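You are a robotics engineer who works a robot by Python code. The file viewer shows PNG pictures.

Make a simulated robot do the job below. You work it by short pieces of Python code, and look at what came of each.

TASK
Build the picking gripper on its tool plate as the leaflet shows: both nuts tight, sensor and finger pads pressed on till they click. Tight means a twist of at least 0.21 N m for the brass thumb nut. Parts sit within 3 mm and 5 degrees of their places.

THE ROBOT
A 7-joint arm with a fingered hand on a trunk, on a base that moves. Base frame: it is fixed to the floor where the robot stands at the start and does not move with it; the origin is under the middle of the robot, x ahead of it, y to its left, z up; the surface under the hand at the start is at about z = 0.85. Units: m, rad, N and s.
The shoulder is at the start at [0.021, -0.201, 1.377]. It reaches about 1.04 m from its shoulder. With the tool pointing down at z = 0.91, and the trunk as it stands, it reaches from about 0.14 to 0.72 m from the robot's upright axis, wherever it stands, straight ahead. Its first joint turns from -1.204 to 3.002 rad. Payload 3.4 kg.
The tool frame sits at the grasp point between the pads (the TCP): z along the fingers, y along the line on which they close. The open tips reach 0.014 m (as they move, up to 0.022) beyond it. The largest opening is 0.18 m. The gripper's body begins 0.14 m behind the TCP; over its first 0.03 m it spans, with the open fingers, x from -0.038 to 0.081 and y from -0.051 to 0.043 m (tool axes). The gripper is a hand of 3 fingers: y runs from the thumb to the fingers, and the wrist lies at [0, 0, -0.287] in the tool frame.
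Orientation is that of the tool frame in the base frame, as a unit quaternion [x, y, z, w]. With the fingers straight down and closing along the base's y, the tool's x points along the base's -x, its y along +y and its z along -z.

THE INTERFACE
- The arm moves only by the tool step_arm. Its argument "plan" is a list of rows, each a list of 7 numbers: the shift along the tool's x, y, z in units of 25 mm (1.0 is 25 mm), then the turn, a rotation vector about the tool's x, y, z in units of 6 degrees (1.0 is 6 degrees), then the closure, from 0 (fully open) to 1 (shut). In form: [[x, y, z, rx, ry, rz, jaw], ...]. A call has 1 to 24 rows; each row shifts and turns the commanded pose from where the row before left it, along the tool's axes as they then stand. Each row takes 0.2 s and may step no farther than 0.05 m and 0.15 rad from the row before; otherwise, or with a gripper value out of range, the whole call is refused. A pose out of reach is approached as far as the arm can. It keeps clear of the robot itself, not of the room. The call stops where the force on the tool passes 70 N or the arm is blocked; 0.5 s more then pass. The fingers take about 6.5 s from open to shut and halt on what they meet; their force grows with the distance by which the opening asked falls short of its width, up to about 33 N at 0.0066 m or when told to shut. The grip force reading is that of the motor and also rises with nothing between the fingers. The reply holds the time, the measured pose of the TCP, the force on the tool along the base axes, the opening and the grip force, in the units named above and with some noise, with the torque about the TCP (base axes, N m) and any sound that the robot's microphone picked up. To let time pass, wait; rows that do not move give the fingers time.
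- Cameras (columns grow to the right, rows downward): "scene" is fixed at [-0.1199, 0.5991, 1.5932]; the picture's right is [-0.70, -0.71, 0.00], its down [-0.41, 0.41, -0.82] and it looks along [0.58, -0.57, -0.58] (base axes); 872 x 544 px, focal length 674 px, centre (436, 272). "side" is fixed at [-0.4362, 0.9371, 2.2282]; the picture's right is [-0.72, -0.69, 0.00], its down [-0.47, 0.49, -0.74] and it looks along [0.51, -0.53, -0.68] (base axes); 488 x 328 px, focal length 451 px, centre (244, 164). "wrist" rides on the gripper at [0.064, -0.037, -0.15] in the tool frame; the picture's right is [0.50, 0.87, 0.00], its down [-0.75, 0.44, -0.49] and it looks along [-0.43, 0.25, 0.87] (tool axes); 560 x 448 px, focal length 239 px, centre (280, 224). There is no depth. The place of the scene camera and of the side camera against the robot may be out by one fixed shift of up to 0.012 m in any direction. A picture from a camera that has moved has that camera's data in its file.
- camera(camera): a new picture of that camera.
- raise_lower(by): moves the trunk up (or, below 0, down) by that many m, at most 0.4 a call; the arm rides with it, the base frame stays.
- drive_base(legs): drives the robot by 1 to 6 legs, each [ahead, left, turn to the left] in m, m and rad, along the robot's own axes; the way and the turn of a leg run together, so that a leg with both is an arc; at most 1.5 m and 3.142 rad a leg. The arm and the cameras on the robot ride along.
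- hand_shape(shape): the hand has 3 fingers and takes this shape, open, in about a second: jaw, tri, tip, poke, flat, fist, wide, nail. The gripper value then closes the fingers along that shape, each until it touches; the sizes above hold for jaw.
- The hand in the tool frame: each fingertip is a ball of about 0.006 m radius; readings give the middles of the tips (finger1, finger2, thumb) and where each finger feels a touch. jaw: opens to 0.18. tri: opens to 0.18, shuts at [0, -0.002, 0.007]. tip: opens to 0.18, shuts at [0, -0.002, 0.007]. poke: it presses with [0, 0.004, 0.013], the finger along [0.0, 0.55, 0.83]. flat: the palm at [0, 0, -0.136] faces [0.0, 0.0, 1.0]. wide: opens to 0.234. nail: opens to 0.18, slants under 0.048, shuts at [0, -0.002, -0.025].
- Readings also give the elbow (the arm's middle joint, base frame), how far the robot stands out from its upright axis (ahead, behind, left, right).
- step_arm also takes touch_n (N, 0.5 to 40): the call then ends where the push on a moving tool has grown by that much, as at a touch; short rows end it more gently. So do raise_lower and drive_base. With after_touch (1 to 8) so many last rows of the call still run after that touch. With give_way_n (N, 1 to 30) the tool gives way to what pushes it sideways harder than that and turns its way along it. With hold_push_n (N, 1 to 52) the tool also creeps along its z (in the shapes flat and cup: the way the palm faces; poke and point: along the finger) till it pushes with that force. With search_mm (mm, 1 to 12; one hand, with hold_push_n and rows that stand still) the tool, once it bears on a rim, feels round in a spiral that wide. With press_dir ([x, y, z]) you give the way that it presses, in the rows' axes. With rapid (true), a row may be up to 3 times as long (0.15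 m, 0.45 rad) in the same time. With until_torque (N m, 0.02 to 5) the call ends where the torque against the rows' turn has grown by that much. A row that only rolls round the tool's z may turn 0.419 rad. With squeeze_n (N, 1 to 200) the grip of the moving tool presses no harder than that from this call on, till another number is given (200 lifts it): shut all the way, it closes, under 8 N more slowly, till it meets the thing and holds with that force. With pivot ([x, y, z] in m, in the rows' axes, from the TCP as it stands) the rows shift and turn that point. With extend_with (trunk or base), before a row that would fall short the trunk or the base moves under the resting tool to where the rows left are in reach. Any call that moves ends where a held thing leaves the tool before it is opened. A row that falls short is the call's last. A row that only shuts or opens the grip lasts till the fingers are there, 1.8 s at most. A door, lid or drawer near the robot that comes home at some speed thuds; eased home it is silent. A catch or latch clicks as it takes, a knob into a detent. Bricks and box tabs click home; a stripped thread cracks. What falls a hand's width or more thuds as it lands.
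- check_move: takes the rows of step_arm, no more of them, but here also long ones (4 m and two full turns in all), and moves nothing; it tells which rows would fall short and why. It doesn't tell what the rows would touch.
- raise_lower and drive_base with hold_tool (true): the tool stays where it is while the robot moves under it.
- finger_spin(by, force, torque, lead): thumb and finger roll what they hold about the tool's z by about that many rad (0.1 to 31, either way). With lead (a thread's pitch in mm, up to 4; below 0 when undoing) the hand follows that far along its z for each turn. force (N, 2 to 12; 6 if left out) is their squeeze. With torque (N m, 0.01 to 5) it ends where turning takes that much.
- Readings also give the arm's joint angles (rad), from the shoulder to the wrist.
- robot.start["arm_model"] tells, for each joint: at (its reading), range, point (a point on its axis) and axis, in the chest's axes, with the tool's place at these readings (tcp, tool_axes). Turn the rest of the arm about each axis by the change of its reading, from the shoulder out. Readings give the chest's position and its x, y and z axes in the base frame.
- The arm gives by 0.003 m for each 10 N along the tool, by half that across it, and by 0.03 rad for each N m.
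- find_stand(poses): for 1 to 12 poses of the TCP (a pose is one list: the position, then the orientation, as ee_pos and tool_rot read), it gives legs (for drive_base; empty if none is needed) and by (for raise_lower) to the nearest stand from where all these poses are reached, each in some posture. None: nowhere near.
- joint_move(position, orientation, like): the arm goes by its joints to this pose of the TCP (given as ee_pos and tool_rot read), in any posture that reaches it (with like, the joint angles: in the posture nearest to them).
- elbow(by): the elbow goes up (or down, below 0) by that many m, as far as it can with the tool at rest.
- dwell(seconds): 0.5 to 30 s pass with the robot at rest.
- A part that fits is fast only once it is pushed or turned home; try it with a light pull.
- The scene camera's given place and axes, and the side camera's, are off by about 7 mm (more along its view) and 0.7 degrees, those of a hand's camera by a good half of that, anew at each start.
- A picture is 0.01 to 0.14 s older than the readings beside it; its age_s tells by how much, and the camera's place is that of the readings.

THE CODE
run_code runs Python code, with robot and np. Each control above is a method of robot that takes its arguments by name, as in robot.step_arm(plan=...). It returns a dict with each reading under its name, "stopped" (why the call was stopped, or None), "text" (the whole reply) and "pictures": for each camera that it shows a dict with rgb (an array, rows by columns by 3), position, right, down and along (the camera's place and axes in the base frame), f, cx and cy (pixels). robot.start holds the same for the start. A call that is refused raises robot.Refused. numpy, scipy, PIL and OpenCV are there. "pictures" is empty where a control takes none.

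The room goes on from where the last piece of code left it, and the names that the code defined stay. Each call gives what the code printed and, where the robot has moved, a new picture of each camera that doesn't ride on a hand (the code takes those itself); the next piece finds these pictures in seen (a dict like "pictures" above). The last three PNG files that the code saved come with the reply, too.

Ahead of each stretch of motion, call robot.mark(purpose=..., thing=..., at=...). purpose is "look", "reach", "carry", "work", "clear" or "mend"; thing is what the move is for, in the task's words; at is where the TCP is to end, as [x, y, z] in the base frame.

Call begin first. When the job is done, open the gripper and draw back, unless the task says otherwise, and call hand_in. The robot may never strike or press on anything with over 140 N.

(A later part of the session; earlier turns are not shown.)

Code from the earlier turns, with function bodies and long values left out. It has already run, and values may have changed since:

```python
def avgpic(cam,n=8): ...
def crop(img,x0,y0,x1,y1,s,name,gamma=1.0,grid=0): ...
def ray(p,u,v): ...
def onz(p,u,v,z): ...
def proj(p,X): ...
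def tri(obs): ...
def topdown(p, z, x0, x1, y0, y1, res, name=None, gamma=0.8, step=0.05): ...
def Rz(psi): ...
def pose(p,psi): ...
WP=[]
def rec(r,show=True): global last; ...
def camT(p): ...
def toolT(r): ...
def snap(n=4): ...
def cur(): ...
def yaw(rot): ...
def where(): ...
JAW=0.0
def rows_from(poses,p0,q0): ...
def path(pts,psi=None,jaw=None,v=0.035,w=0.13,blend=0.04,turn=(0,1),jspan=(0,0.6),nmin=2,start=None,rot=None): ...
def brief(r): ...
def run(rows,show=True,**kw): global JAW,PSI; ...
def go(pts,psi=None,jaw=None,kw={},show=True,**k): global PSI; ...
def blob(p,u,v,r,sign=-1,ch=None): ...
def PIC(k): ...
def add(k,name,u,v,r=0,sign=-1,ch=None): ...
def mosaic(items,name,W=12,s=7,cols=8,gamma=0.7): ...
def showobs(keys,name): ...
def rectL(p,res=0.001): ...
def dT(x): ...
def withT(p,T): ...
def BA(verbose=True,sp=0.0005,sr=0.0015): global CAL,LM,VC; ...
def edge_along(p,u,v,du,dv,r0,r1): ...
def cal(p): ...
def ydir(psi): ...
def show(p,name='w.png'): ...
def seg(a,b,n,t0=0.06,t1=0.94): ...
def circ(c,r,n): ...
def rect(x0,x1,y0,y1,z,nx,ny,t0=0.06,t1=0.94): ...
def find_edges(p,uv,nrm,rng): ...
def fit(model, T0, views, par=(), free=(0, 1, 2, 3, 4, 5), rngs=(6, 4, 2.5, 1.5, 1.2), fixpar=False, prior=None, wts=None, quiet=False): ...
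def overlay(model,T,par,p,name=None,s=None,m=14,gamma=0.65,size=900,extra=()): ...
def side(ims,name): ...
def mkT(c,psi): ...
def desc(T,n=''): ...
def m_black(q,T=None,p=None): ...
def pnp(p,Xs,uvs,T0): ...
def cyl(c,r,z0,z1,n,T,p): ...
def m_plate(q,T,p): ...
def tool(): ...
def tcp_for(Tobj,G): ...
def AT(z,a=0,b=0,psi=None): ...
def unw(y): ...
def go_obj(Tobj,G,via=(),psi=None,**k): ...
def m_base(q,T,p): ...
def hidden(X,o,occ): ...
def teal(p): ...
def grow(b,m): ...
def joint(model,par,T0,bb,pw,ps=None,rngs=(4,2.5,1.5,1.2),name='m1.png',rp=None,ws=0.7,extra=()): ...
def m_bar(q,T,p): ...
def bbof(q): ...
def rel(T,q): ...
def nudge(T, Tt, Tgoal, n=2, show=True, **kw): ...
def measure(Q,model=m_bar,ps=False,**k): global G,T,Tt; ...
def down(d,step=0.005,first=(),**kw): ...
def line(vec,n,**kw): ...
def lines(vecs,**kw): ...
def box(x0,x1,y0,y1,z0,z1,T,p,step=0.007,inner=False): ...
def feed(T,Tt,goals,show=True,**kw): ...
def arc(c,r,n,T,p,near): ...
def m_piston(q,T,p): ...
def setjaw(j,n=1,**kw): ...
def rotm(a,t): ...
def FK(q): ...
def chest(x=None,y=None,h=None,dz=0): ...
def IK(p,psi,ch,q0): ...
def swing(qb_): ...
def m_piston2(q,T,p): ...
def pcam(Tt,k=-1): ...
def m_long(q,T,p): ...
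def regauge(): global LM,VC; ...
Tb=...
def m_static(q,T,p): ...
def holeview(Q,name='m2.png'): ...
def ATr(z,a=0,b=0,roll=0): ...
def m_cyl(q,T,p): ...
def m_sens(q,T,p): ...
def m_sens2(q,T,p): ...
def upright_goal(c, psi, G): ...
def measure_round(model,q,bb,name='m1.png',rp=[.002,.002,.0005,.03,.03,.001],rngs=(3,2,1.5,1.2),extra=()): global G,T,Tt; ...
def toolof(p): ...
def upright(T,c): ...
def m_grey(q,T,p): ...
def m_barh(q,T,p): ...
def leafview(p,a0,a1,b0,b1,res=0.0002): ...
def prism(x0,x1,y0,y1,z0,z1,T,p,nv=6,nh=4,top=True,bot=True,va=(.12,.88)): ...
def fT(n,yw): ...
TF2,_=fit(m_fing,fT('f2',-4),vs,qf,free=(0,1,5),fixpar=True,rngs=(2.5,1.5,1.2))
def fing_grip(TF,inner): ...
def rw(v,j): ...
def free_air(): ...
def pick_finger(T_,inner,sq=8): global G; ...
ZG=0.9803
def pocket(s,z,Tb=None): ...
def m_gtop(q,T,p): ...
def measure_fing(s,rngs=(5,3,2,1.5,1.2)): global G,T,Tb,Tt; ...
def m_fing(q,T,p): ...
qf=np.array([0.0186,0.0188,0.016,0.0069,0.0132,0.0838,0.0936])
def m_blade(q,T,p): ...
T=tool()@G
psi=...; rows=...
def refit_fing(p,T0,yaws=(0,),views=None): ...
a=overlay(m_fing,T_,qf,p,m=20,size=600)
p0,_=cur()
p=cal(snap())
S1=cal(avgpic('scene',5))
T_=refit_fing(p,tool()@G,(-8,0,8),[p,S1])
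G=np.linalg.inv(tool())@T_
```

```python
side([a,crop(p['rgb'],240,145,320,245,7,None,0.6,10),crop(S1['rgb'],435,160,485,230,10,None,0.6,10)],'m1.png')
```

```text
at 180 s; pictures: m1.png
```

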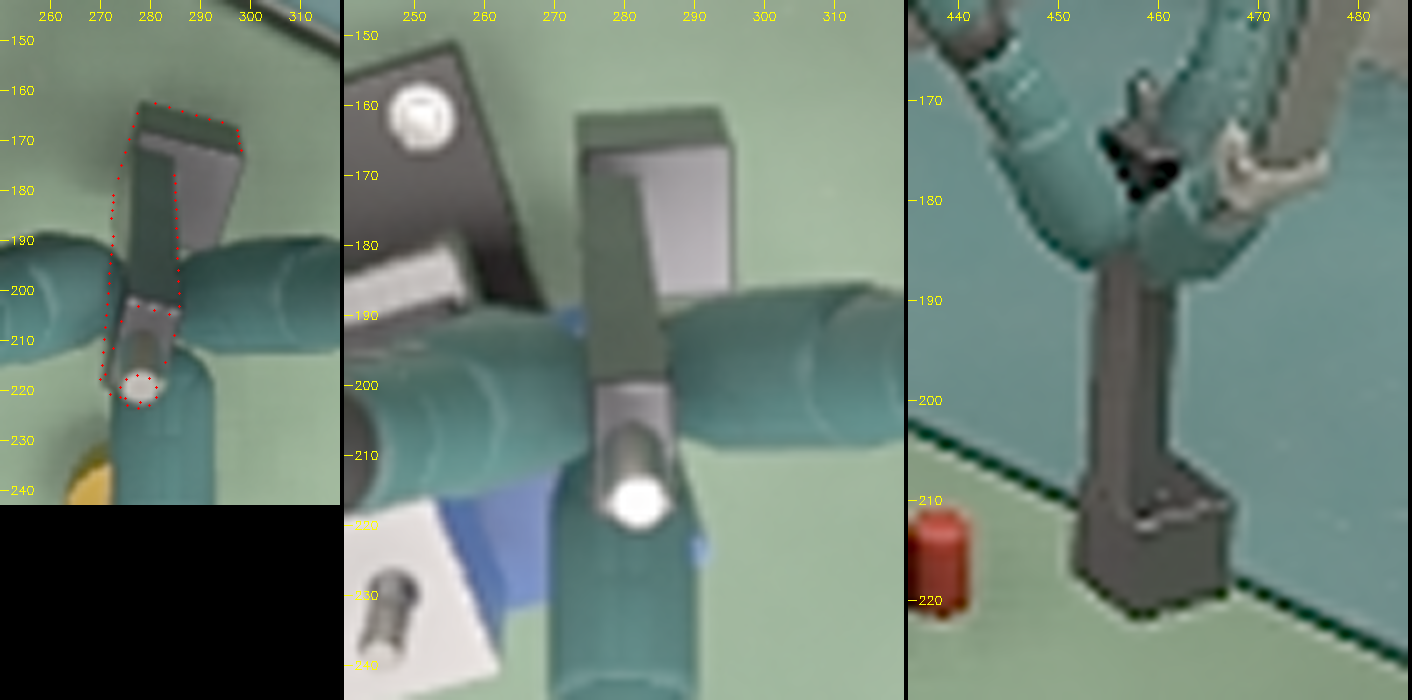

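```python
def m_fing(q,T,p):
    a,b,hf,t,w,hb,hp=q
    M=prism(-a/2,a/2,-b/2,b/2,0,hf,T,p,4,5,top=False)+prism(a/2-t,a/2,-w/2,w/2,hf,hb,T,p,14,3,bot=False,va=(.2,.95))
    if p['f']<300:
        M+=circ([a/2-t/2,0,hp],0.0026,10)+seg([-a/2,b/2,hf],[a/2-t,b/2,hf],5,.15,.8)+seg([-a/2,-b/2,hf],[a/2-t,-b/2,hf],5,.15,.8)+seg([-a/2,-b/2,hf],[-a/2,b/2,hf],7,.15,.85)
    else: M+=arc([a/2-t/2,0,hp],0.0027,6,T,p,False)
    return M
Tt=tool(); zb_=Tt[2,3]-0.0712; c=onz(p,284.8,176.5,zb_+0.016); T0=mkT([c[0],c[1],zb_],134.6-90+32); print((T0@[0.0058,0,0.0936,1])[:3],onz(p,282,216.7,zb_+0.0936))
T_=refit_fing(p,T0,(0,),[p,S1]); desc(T_); G=np.linalg.inv(tool())@T_; desc(G)
side([overlay(m_fing,T_,qf,p,m=20,size=600),overlay(m_fing,T_,qf,S1,m=15,size=600)],'m2.png')
t,q=tcp_for(pocket(1,ZG+0.009),G); print(t,yaw(q),q.apply([0,0,1]))
```

```text
[ 0.5383 -0.0993  1.1081] [ 0.5383 -0.1019  1.1081]
score 1.360065247904623
 pos [ 0.537  -0.1041  1.0145] yaw,pitch,roll [74.37 -1.99  0.54]
 pos [0.0052 0.0019 0.0712] yaw,pitch,roll [-119.77    1.77 -179.21]
[0.4596 0.0394 1.0603] 152.1975337694073 [ 0.0149 -0.0303 -0.9994]
at 180 s; pictures: m2.png
```

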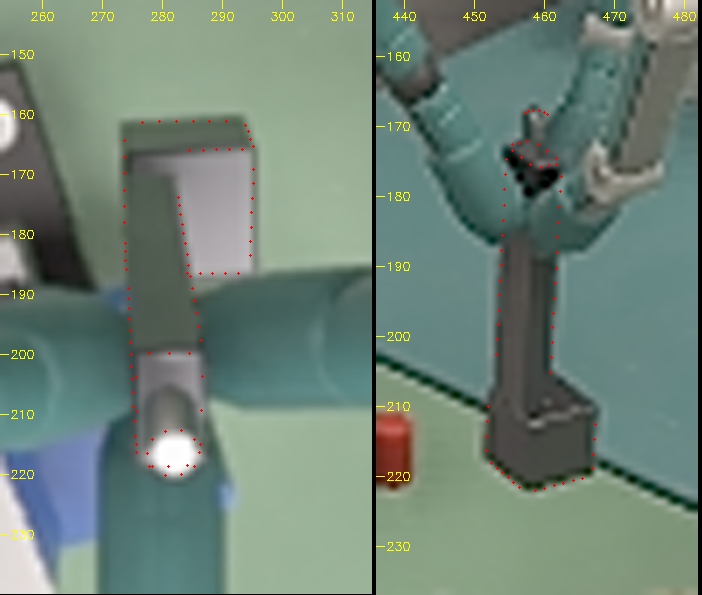

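```python
go([[0.52,0.042,1.086],t+[0.002,0,0.018],t],unw(yaw(q)),rot=q,v=0.025,blend=[0.045,0.015],turn=(0,0.7))
measure_fing(1,(3,2,1.5,1.2))
```

```text
clock: 182.4 | ee_pos: [0.459, 0.0428, 1.0608] | contact_force: [0.5, 0.2, -0.8] | wrist_torque: [0.02, -0.01, 0.03] | opening: 0.0088 | grasp_force: 8.0 | fingertips: [[0.0096, 0.0044, 0.0059], [-0.0062, 0.0038, 0.0066], [-0.0002, -0.0087, 0.0062]] | touch: [[0.0068, 0.0011, 0.0067], [-0.0011, 0.001, 0.0067], [0.0022, -0.0048, 0.0073]] | joint angles: [1.969, 0.813, -1.801, 2.108, -1.344, 1.511, 0.456] | elbow: [0.4763, -0.3018, 1.3753] | joints allow a turn about the tool's z of: [2.618, -3.491]
TCP [0.459  0.0405 1.0615] yaw 152.38 z axis [ 0.0137 -0.0257 -0.9996]
WP 70 cam in tool [ 0.0651 -0.035  -0.1506] [-0.466  -0.2694  1.0225]
edges [121, 55, 38] tool corr [-0.0001  0.0002 -0.0002 -0.0002  0.0014 -0.0002]
shift in hand pos [-0.0009 -0.0004 -0.    ] yaw,pitch,roll [-3.01  1.09 -0.83]
block pos [0.465  0.0204 0.9803] yaw,pitch,roll [91.86  0.    0.  ]
rel pos [0.0005 0.0005 0.0104] yaw,pitch,roll [-2.71  0.88 -0.82]
at 182 s; pictures: scene, side, m1.png
```

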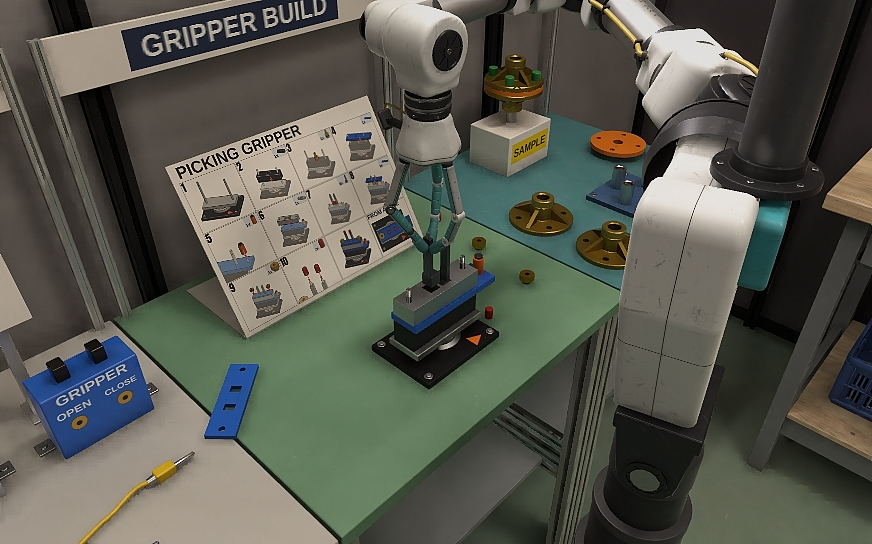

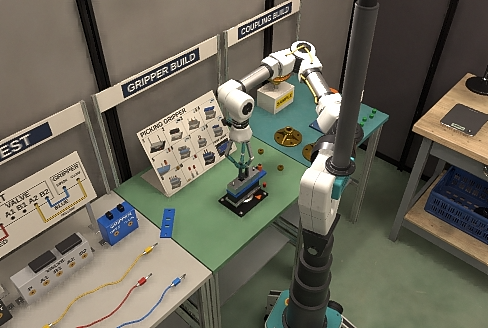

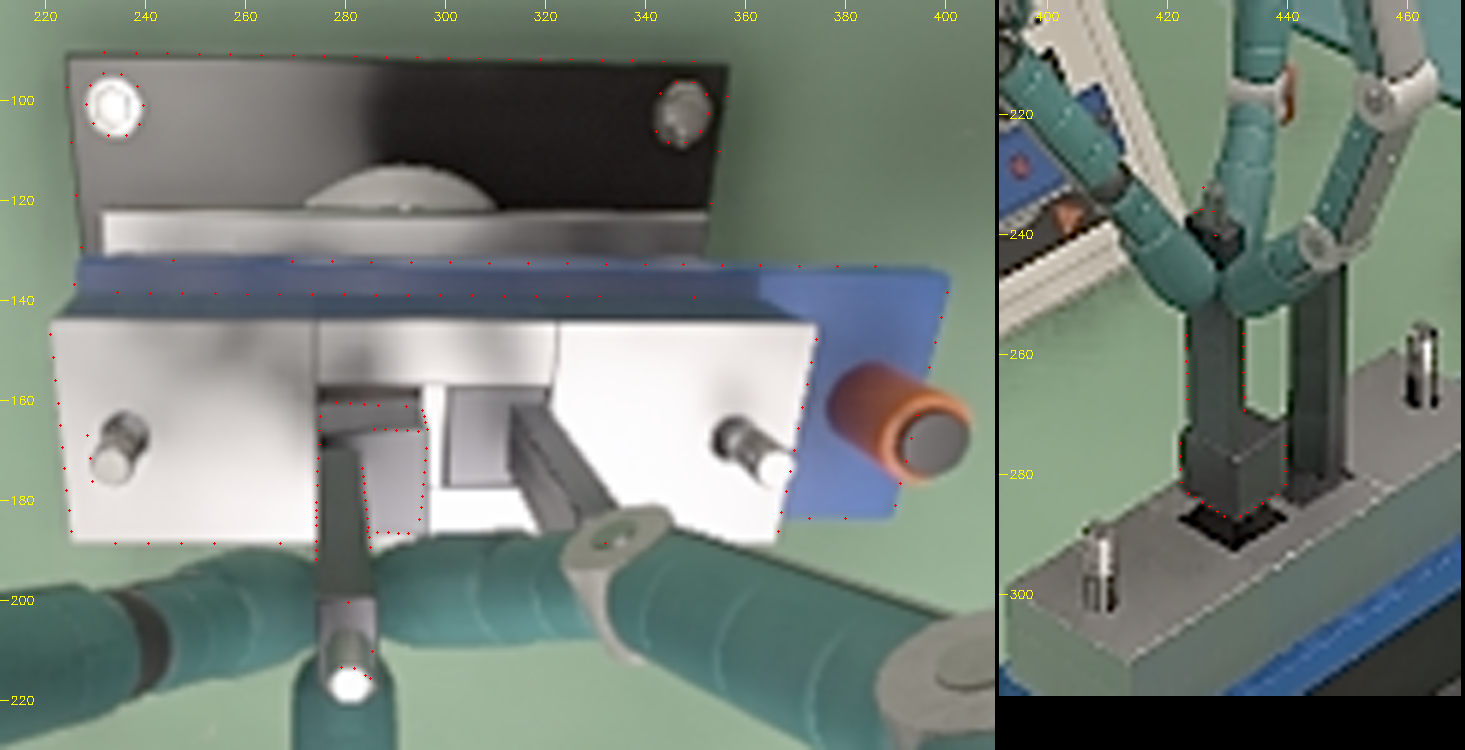

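```python
dv=pocket(1,ZG+0.0018,Tb)[:3,3]-T[:3,3]; dv[:2]*=0.8
lines([dv/3]*3,show=False); measure_fing(1,(2,1.5,1.2)); crop(WP[-1]['rgb'],260,148,330,200,14,'m2.png',0.8,10);
```

```text
WP 71 cam in tool [ 0.0646 -0.0366 -0.1502] [-0.4632 -0.2691  1.0227]
edges [119, 56, 35] tool corr [-0.0001 -0.0002 -0.0001 -0.0009  0.0002  0.0004]
shift in hand pos [0.0009 0.0003 0.    ] yaw,pitch,roll [ 1.64 -1.06  0.07]
block pos [0.4646 0.0206 0.9803] yaw,pitch,roll [91.88  0.    0.  ]
rel pos [ 0.0009 -0.0009  0.0021] yaw,pitch,roll [-1.11 -0.13 -0.64]
at 183 s; pictures: scene, side, m1.png, m2.png
```

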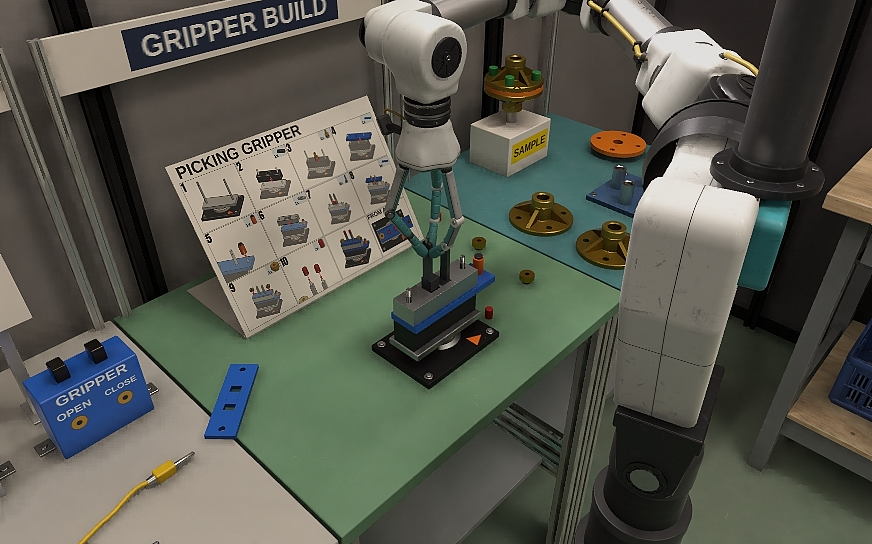

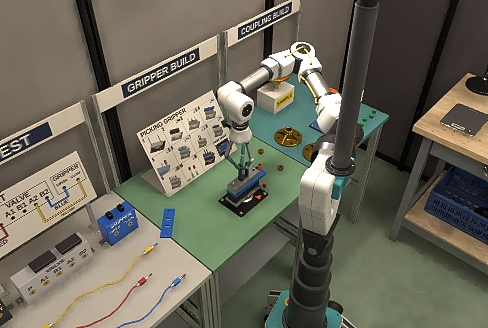

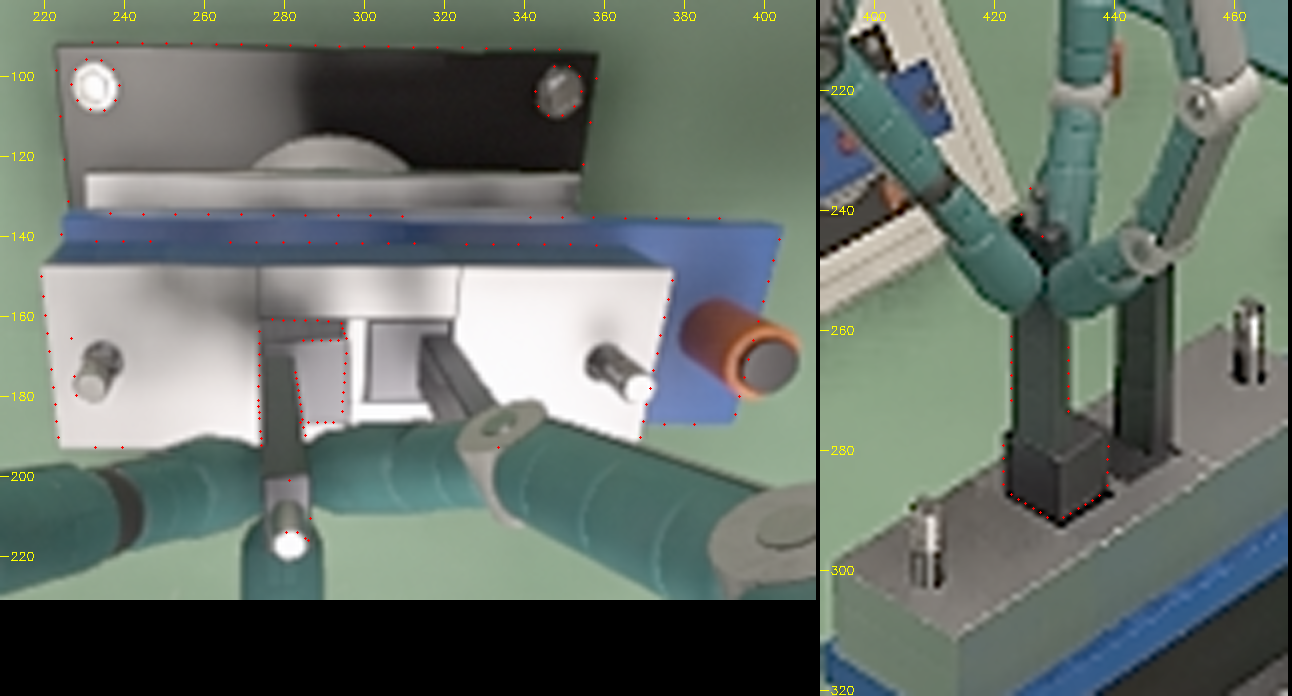

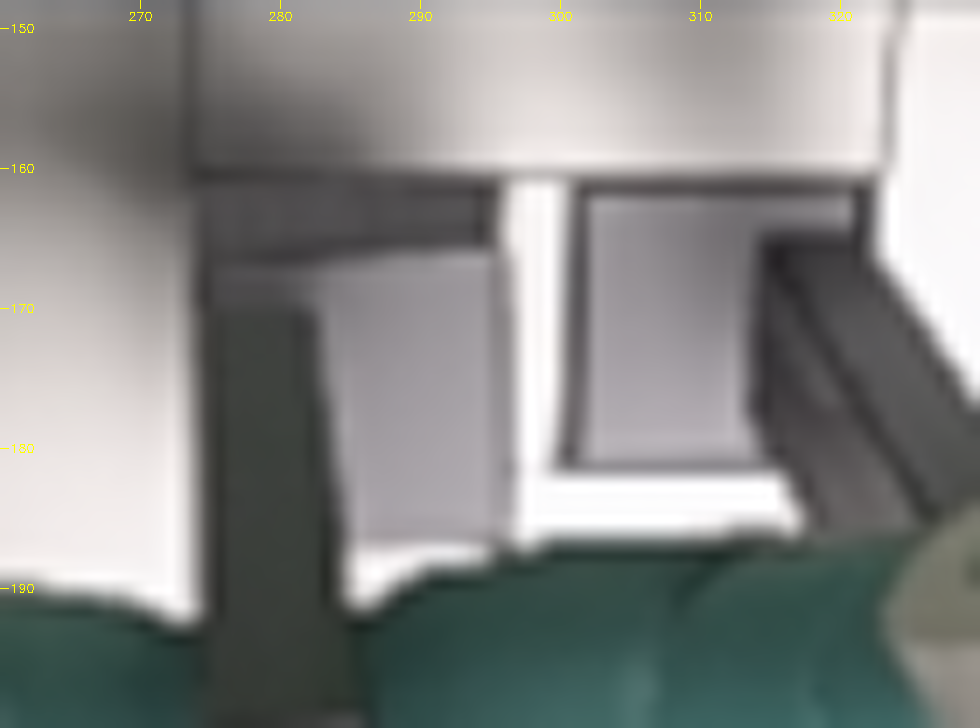

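```python
lines([[-0.0008,-0.0004,-0.0005],[0,0,-0.001],[0,0,-0.001],[0,0,-0.0015],[0,0,-0.002],[0,0,-0.003],[0,0,-0.003],[0,0,-0.003],[0,0,-0.003],[0,0,-0.0015],[0,0,-0.001],[0,0,-0.001],[0,0,-0.001]],touch_n=3)
p=cal(snap()); S1=cal(avgpic('scene',6)); T=tool()@G; desc(np.linalg.inv(pocket(1,ZG,Tb))@T,'rel')
side([crop(p['rgb'],235,135,355,245,6,None,0.6,20),crop(S1['rgb'],400,230,470,300,9,None,0.6,20)],'m1.png')
def m_cover(q,T,p):
    L,W,H,c,a,b=q; return m_bar((-L/2,L/2,W,H,[(-0.0599,0.0045),(0.0599,0.0045),(-c,a,b),(c,a,b)]),T,p)
d=LM['cB']-LM['cA']; vs=[VC['S'],VC[27],VC[28],VC[20],VC[8]]
TC,qc_=fit(m_cover,mkT((LM['cA']+LM['cB'])/2,np.degrees(np.arctan2(d[1],d[0]))),vs,[0.145,0.0436,0.0065,0.0185,0.014,0.015],free=(0,1,2,5),rngs=(2.5,1.5,1.2)); desc(TC)
side([overlay(m_cover,TC,qc_,p,size=600,m=8) for p in vs[:3]],'m2.png')
```

```text
clock: 186.7 | ee_pos: [0.4588, 0.0417, 1.0312] | contact_force: [0.6, -0.1, -0.3] | wrist_torque: [-0.01, 0.0, 0.02] | opening: 0.0098 | grasp_force: 7.8 | fingertips: [[0.0096, 0.0044, 0.0059], [-0.0057, 0.0029, 0.0065], [0.0, -0.0077, 0.0062]] | touch: [[0.0078, 0.0005, 0.0061], [-0.0009, 0.001, 0.0063], [0.0018, -0.0048, 0.0062]] | joint angles: [1.918, 0.813, -1.824, 2.121, -1.405, 1.475, 0.469] | elbow: [0.4778, -0.3018, 1.3596] | joints allow a turn about the tool's z of: [2.618, -3.491] | stopped in row 13: the force on the tool changed by as much as was asked; the commanded pose now lies on the row's line, as far along as the tool got
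WP 72 cam in tool [ 0.0641 -0.0356 -0.151 ] [-0.467  -0.2692  1.0215]
rel pos [ 0.0012  0.0013 -0.019 ] yaw,pitch,roll [-1.13 -0.18 -0.61]
fit: n 570 med 0.19 par [0.1444 0.0438 0.0073 0.0185 0.0121 0.0162]
 pos [0.5864 0.3266 0.8647] yaw,pitch,roll [134.7   0.    0. ]
at 187 s; pictures: scene, side, m1.png, m2.png
```

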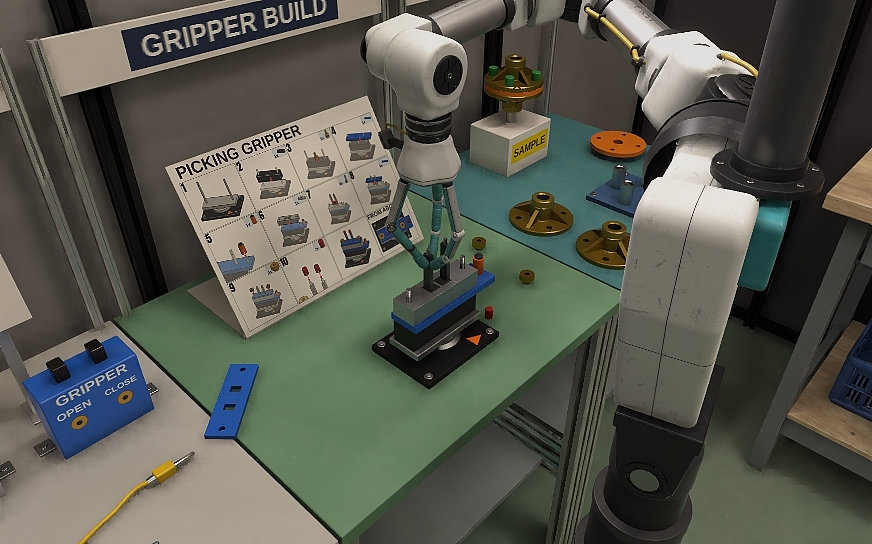

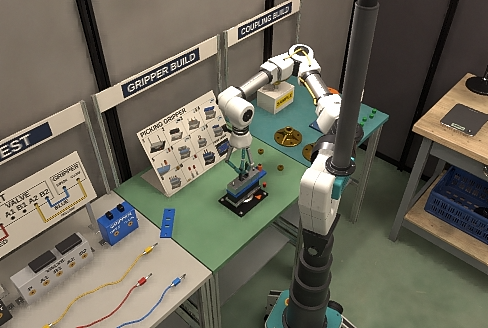

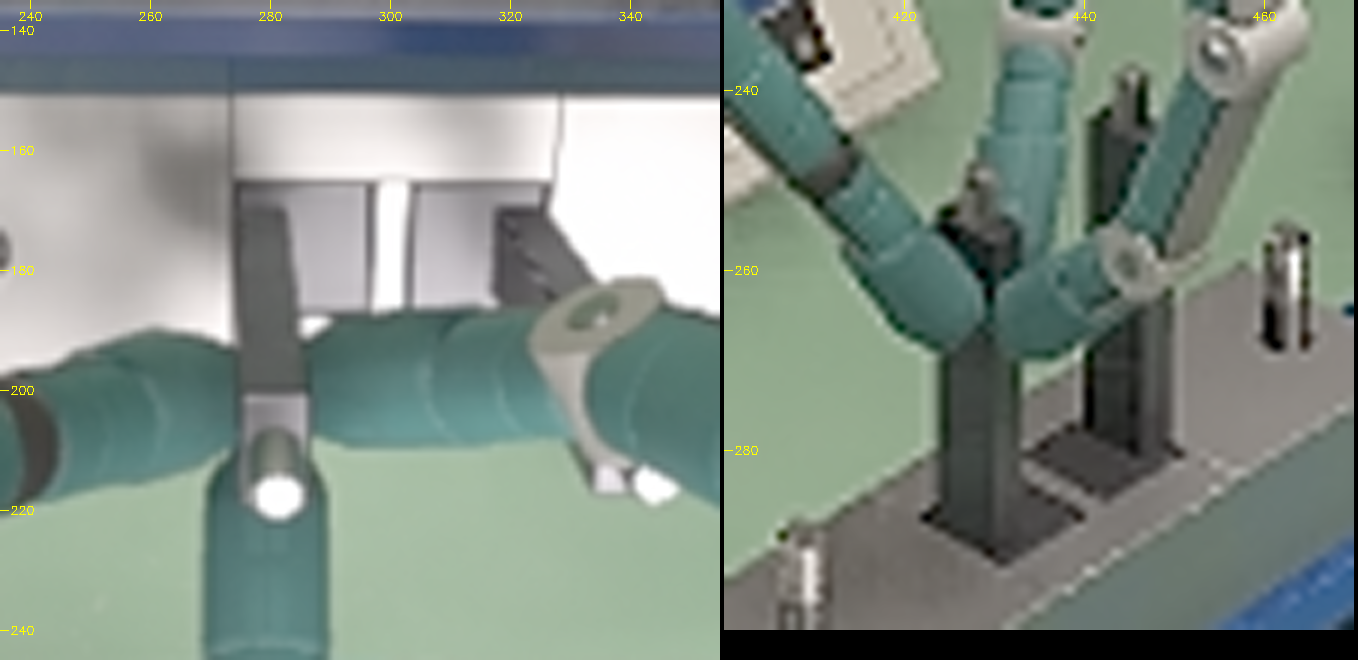

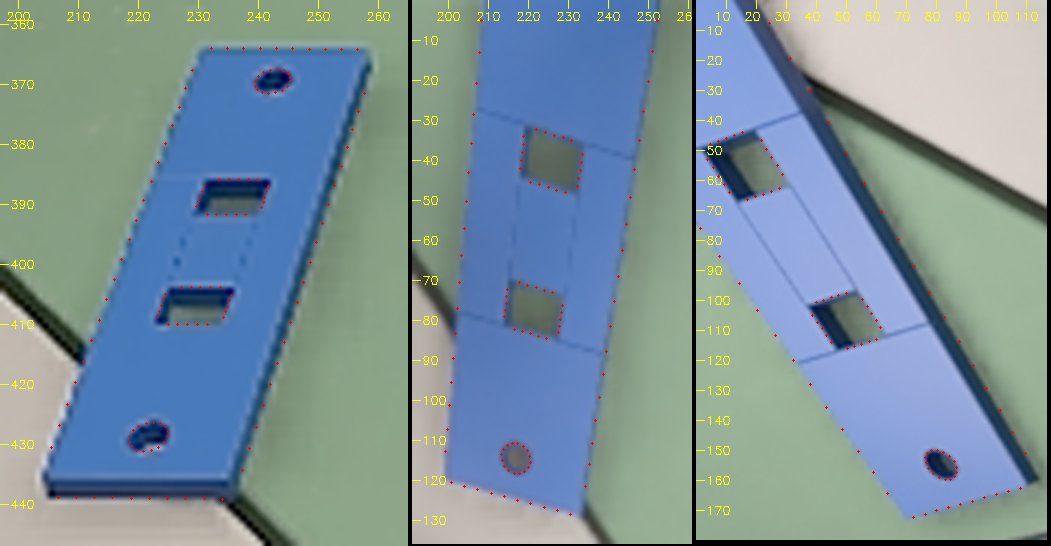

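```python
robot.mark(purpose='clear',thing='second gripper finger',at=[0.459,0.041,1.085])
setjaw(0.89); p0,_=cur()
lines([[0,0,.003],[0,0,.006],[0,0,.009],[0,0,.014],[0,0,.014],[0,0,.008]],show=False); p=cal(snap()); S1=cal(avgpic('scene',5))
TFb,Tt=joint(m_blade,qf,pocket(1,ZG-0.018),[-.0095,.0095,-.0095,.0095,0,.085],p,S1,rp=[.001,.001,.002,.03,.03,.05],name='m2.png'); desc(np.linalg.inv(pocket(1,ZG))@TFb,'rel')
TFa,Tt=joint(m_blade,qf,pocket(-1,ZG-0.018),[-.0095,.0095,-.0095,.0095,0,.085],p,S1,rp=[.001,.001,.002,.03,.03,.05],name=None); desc(np.linalg.inv(pocket(-1,ZG))@TFa,'rel')
psi=134.7; g=TC[:3,3]+0.0105*ydir(psi); g[2]=0.864
robot.mark(purpose='reach',thing='blue cover',at=g.tolist())
rows=path([g+[-0.01,-0.02,0.19],g+[0,0,0.025]],psi,0.58,blend=0.11,turn=(0.1,0.8),jspan=(0.12,1)); t_=robot.check_move(plan=rows[:24])['text']; print(len(rows),t_)
if t_.startswith('every'):
    run(rows); PSI=psi; where(); p=cal(snap())
    T_,_=fit(m_cover,TC,[p],qc_,free=(0,1,5),fixpar=True,rngs=(4,2,1.5,1.2)); desc(T_); overlay(m_cover,T_,qc_,p,'m1.png',m=40)
```

```text
clock: 188.2 | ee_pos: [0.4586, 0.0418, 1.031] | contact_force: [-0.3, 1.0, -0.2] | mean force: [0.44, -0.14, 0.31] | wrist_torque: [0.0, 0.01, -0.01] | opening: 0.0186 | grasp_force: 0.1 | fingertips: [[0.0145, 0.0085, 0.0067], [-0.0139, 0.0077, 0.0083], [0.0003, -0.0164, 0.0071]] | joint angles: [1.918, 0.813, -1.824, 2.121, -1.405, 1.475, 0.469] | elbow: [0.4778, -0.3018, 1.3596] | joints allow a turn about the tool's z of: [2.618, -3.491]
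WP 73 cam in tool [ 0.0644 -0.0365 -0.15  ] [-0.4676 -0.2699  1.0223]
edges [133, 46, 45] tool corr [ 0.0008  0.0003 -0.0004 -0.0001  0.0021  0.0001]
rel pos [-0.0004 -0.001  -0.0178] yaw,pitch,roll [ 0.52  0.29 -0.57]
edges [139, 32, 34] tool corr [ 0.0008  0.0003 -0.0004 -0.0001  0.0022  0.0002]
rel pos [ 0.0004  0.0002 -0.0181] yaw,pitch,roll [ 1.92 -0.07  0.23]
14 every row is in reach
fingertips at the last pose, as now bent (base frame): [[0.585, 0.302, 0.881], [0.565, 0.322, 0.88], [0.592, 0.328, 0.88]]
clock: 193.2 | ee_pos: [0.5821, 0.3186, 0.8882] | contact_force: [0.3, -0.1, 0.1] | wrist_torque: [0.03, -0.01, -0.02] | opening: 0.074 | grasp_force: 0.0 | fingertips: [[0.0376, 0.0213, 0.0083], [-0.0384, 0.0213, 0.0076], [0.0002, -0.044, 0.0085]] | joint angles: [1.6, 0.066, -1.897, 1.082, -1.412, 1.295, 0.504] | elbow: [0.516, -0.0178, 1.2715] | joints allow a turn about the tool's z of: [2.443, -3.491]
TCP [0.5812 0.3182 0.8884] yaw 134.57 z axis [ 0.0015 -0.0056 -1.    ]
WP 74 cam in tool [ 0.0636 -0.0356 -0.1503] [-0.4633 -0.2697  1.0255]
fit: n 132 med 0.17 par 
 pos [0.586  0.3271 0.8647] yaw,pitch,roll [134.6   0.    0. ]
at 193 s; pictures: scene, side, m2.png, m1.png
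```

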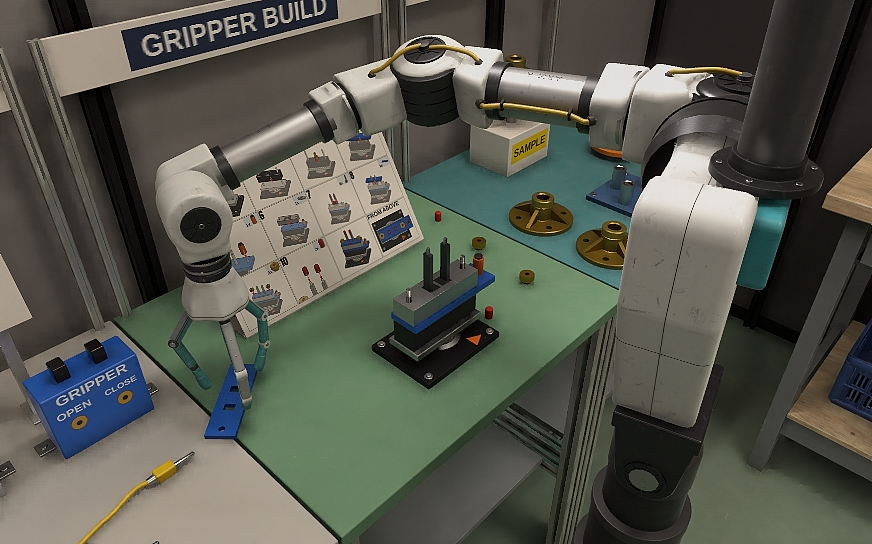

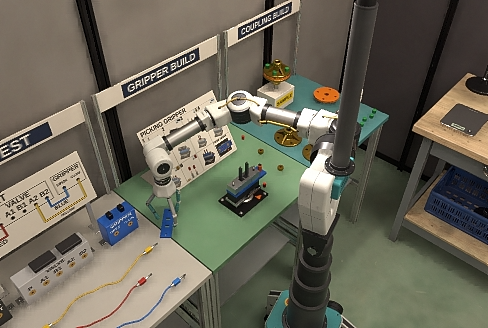

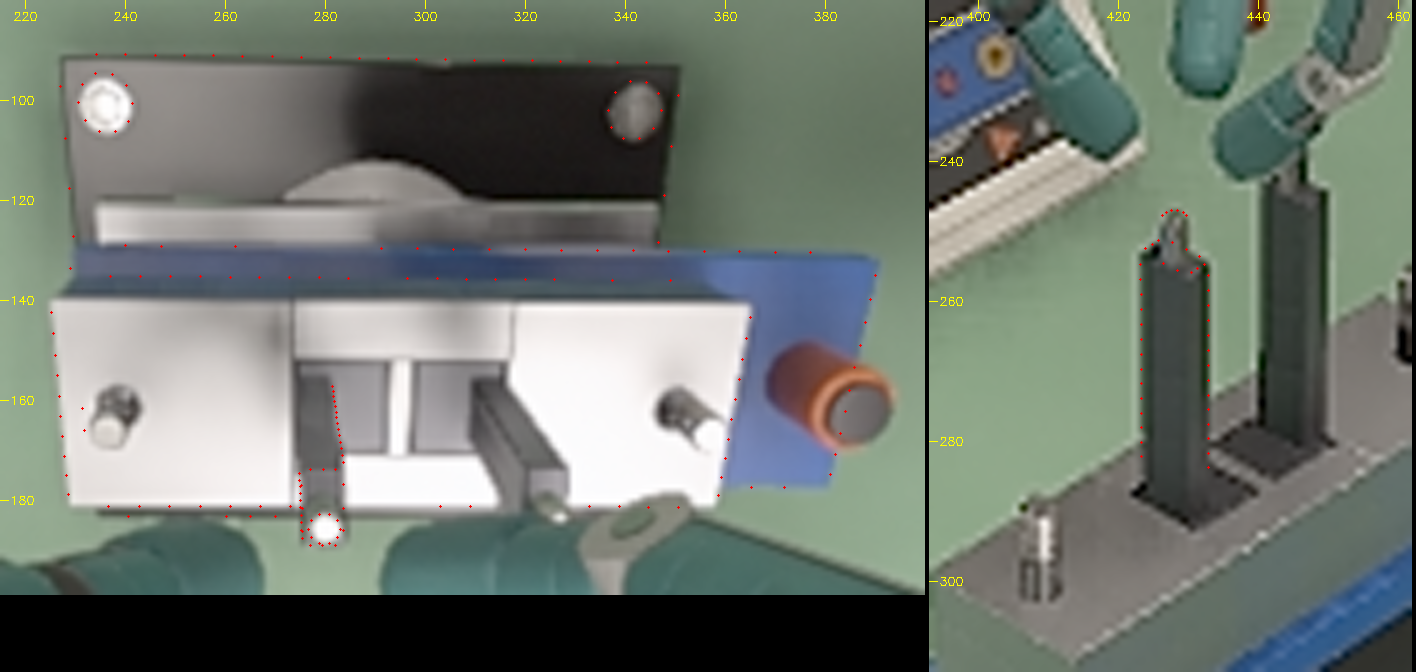

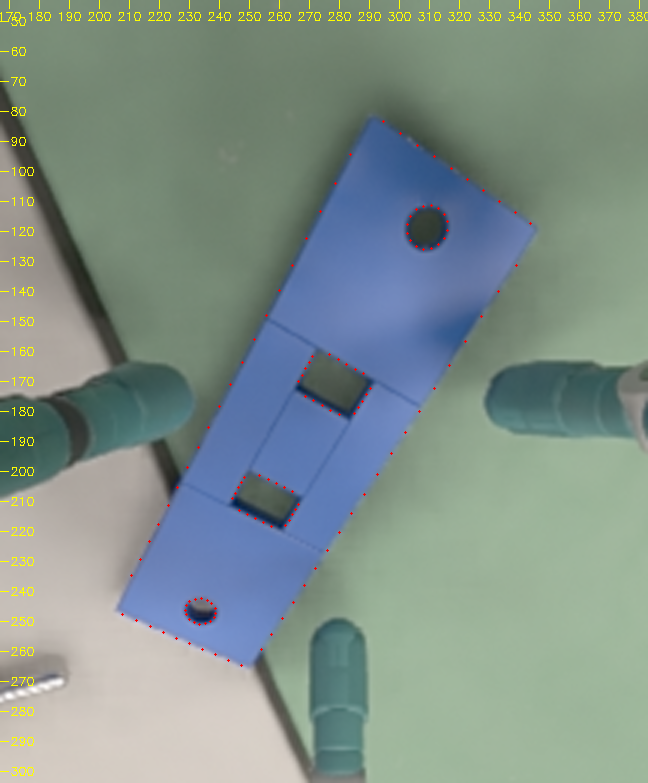

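```python
g=T_[:3,3]+0.0108*ydir(134.6); dv=g-cur()[0]; dv[2]=0; dv*=0.85
lines([dv*0.5+[0,0,-0.003],dv*0.5+[0,0,-0.004],[0,0,-0.005],[0,0,-0.005],[0,0,-0.003]]+[[0,0,-0.0015]]*6,touch_n=5); where()
p=cal(snap()); T_,_=fit(m_cover,T_,[p],qc_,free=(0,1,2,5),fixpar=True,rngs=(4,2,1.5,1.2)); desc(np.linalg.inv(tool())@T_)
S1=cal(avgpic('scene',5)); side([overlay(m_cover,T_,qc_,p,m=30,size=700),crop(S1['rgb'],185,355,285,445,7,None,0.7,20)],'m1.png')
```

```text
clock: 196.1 | ee_pos: [0.5787, 0.3196, 0.8642] | contact_force: [0.3, 0.4, 1.1] | wrist_torque: [-0.01, 0.01, 0.0] | opening: 0.0752 | grasp_force: 0.0 | fingertips: [[0.0382, 0.0221, 0.0065], [-0.0381, 0.022, 0.0071], [0.0002, -0.044, 0.0085]] | touch: [-, [-0.0387, 0.0206, 0.014], [-0.0017, -0.047, 0.0135]] | joint angles: [1.566, 0.059, -1.911, 1.07, -1.431, 1.265, 0.506] | elbow: [0.509, -0.0147, 1.2602] | joints allow a turn about the tool's z of: [2.443, -3.491] | stopped in row 11: the force on the tool changed by as much as was asked; the commanded pose now lies on the row's line, as far along as the tool got
TCP [0.5776 0.3177 0.8647] yaw 134.60 z axis [ 0.0017 -0.006  -1.    ]
WP 75 cam in tool [ 0.0642 -0.0343 -0.1507] [-0.4616 -0.2679  1.0253]
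fit: n 132 med 0.14 par 
 pos [-0.0004 -0.0123 -0.0001] yaw,pitch,roll [179.96   0.31 179.83]
at 196 s; pictures: scene, side, m1.png
```

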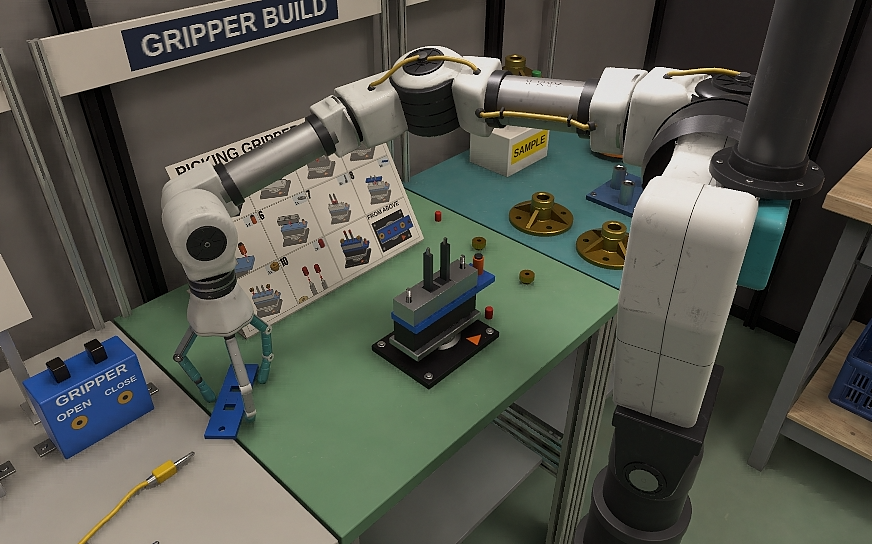

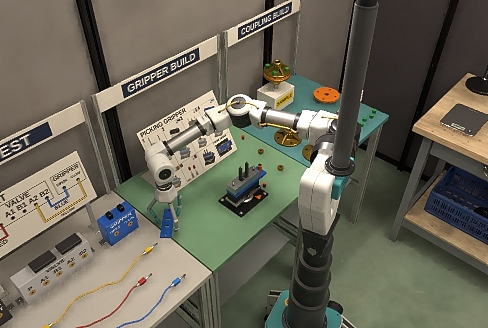

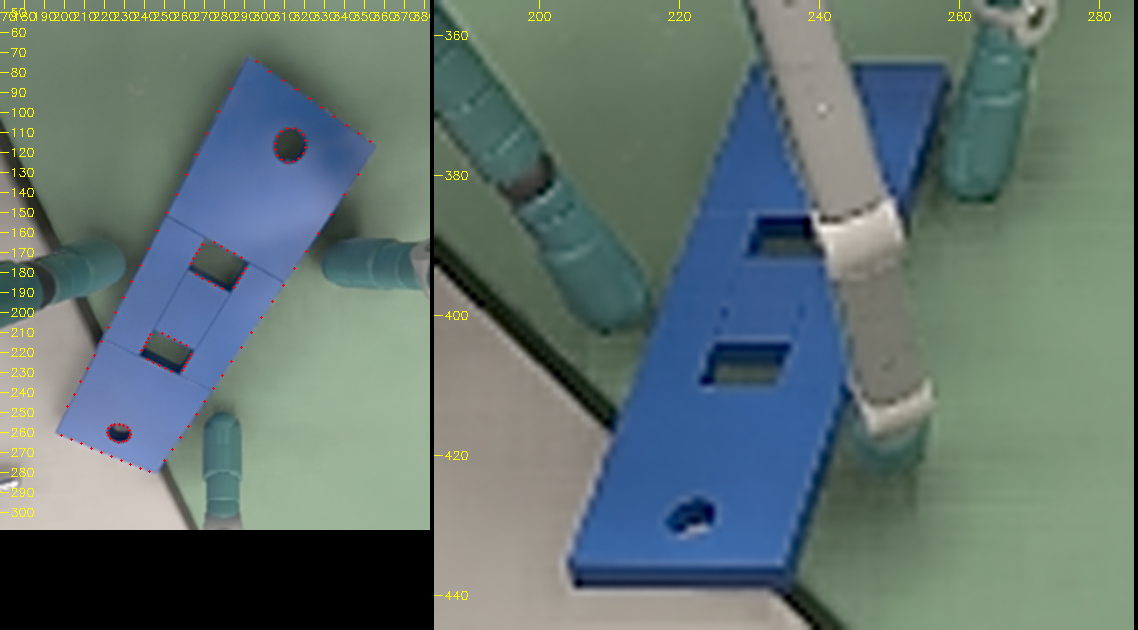

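```python
run([[0,0,0,0,0,0,JAW]]*2+[[0,0,0,0,0,0,1.0]]*2,squeeze_n=6,hold_push_n=4); where()
p=cal(snap()); T_,_=fit(m_cover,T_,[p],qc_,fixpar=True,rngs=(6,4,2,1.5,1.2)); desc(T_); G=np.linalg.inv(tool())@T_; desc(G)
S1=cal(avgpic('scene',5)); side([overlay(m_cover,T_,qc_,p,m=30,size=800),crop(S1['rgb'],185,355,285,445,7,None,0.7,20)],'m1.png')
```

```text
clock: 199.1 | ee_pos: [0.5767, 0.3185, 0.8642] | contact_force: [-0.3, -0.6, 3.8] | mean force: [-0.19, -0.08, 3.67] | wrist_torque: [0.07, -0.07, -0.03] | opening: 0.0522 | grasp_force: 6.2 | fingertips: [[0.0217, 0.0138, 0.0062], [-0.0195, 0.0143, 0.0063], [0.0001, -0.0376, 0.0074]] | touch: [[0.0208, 0.0101, 0.0062], [-0.019, 0.0099, 0.007], [-0.0002, -0.0364, 0.0092]] | joint angles: [1.566, 0.059, -1.911, 1.075, -1.435, 1.26, 0.511] | elbow: [0.509, -0.0147, 1.2602] | joints allow a turn about the tool's z of: [2.443, -3.491]
TCP [0.5771 0.3175 0.8651] yaw 134.63 z axis [ 0.0031 -0.0017 -1.    ]
WP 76 cam in tool [ 0.0648 -0.0363 -0.1511] [-0.4635 -0.2692  1.0226]
fit: n 131 med 0.17 par 
 pos [0.5856 0.326  0.8655] yaw,pitch,roll [134.65  -0.35  -0.13]
 pos [-0.     -0.012  -0.0004] yaw,pitch,roll [179.98   0.54 179.93]
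at 199 s; pictures: scene, side, m1.png
```

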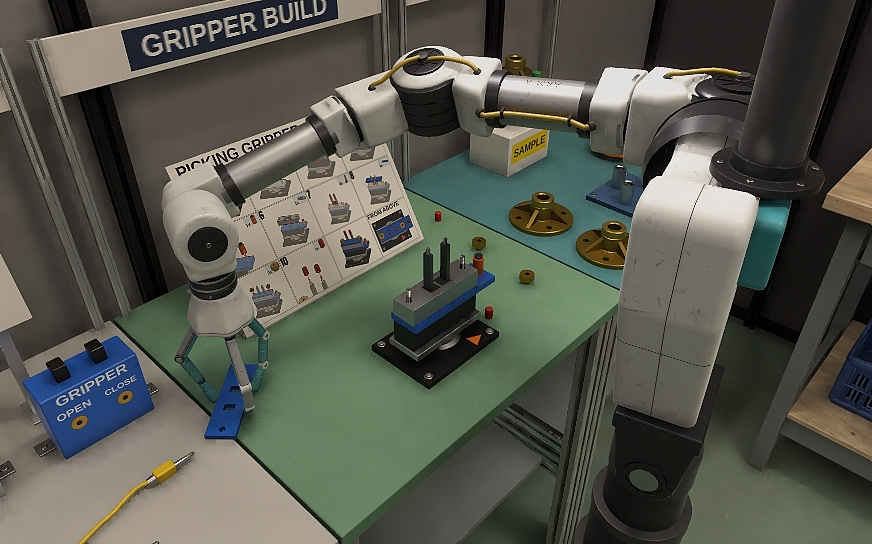

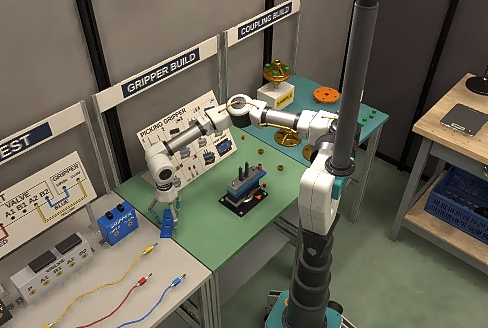

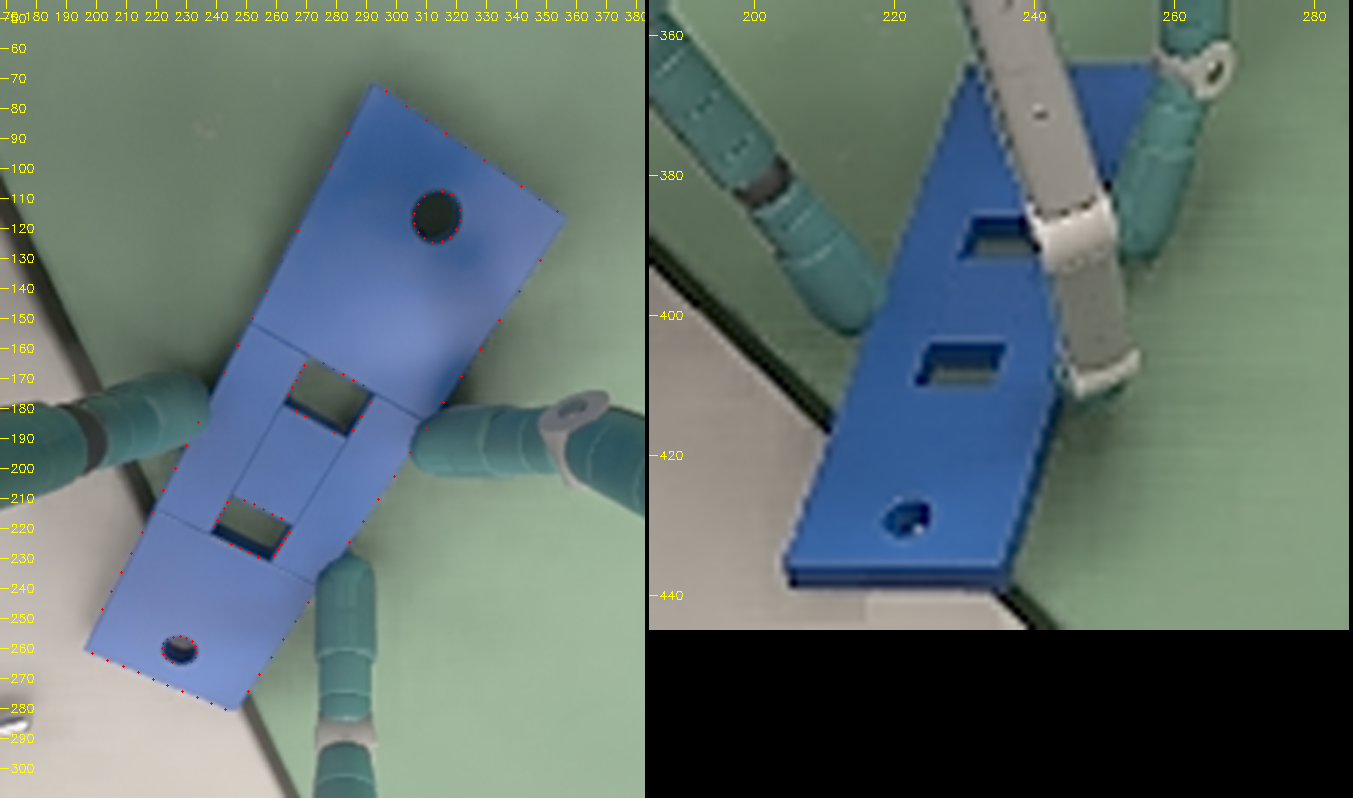

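```python
robot.mark(purpose='carry',thing='blue cover',at=[0.453,0.02,0.987])
lines([[0,0,.0015],[0,0,.002],[0,0,.003],[0,0,.004],[0,0,0],[0,0,0],[0,0,0]])
p=cal(snap()); T_,_=fit(m_cover,tool()@G,[p],qc_,fixpar=True,rngs=(6,4,2,1.5,1.2)); desc(T_); G=np.linalg.inv(tool())@T_; desc(G)
S1=cal(avgpic('scene',5)); side([overlay(m_cover,T_,qc_,p,m=30,size=800),crop(S1['rgb'],185,350,285,440,7,None,0.7,20)],'m1.png')
```

```text
clock: 200.5 | ee_pos: [0.5793, 0.3185, 0.873] | contact_force: [-0.9, -0.5, -1.7] | mean force: [0.13, -0.15, -1.04] | wrist_torque: [-0.03, 0.01, -0.01] | opening: 0.0522 | grasp_force: 5.8 | fingertips: [[0.0203, 0.0129, 0.0073], [-0.0201, 0.0129, 0.006], [0.0001, -0.0398, 0.0074]] | touch: [[0.0208, 0.0086, 0.0072], [-0.0203, 0.009, 0.0056], [0.0003, -0.0362, 0.0072]] | joint angles: [1.578, 0.065, -1.904, 1.08, -1.428, 1.276, 0.51] | elbow: [0.5112, -0.0178, 1.2644] | joints allow a turn about the tool's z of: [2.443, -3.491]
WP 77 cam in tool [ 0.0665 -0.0345 -0.1497] [-0.4682 -0.2706  1.0229]
fit: n 131 med 0.17 par 
 pos [0.5883 0.3246 0.8728] yaw,pitch,roll [134.52  -0.43   0.73]
 pos [-0.0001 -0.0134  0.0001] yaw,pitch,roll [-179.96    0.63 -179.57]
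at 201 s; pictures: scene, side, m1.png
```

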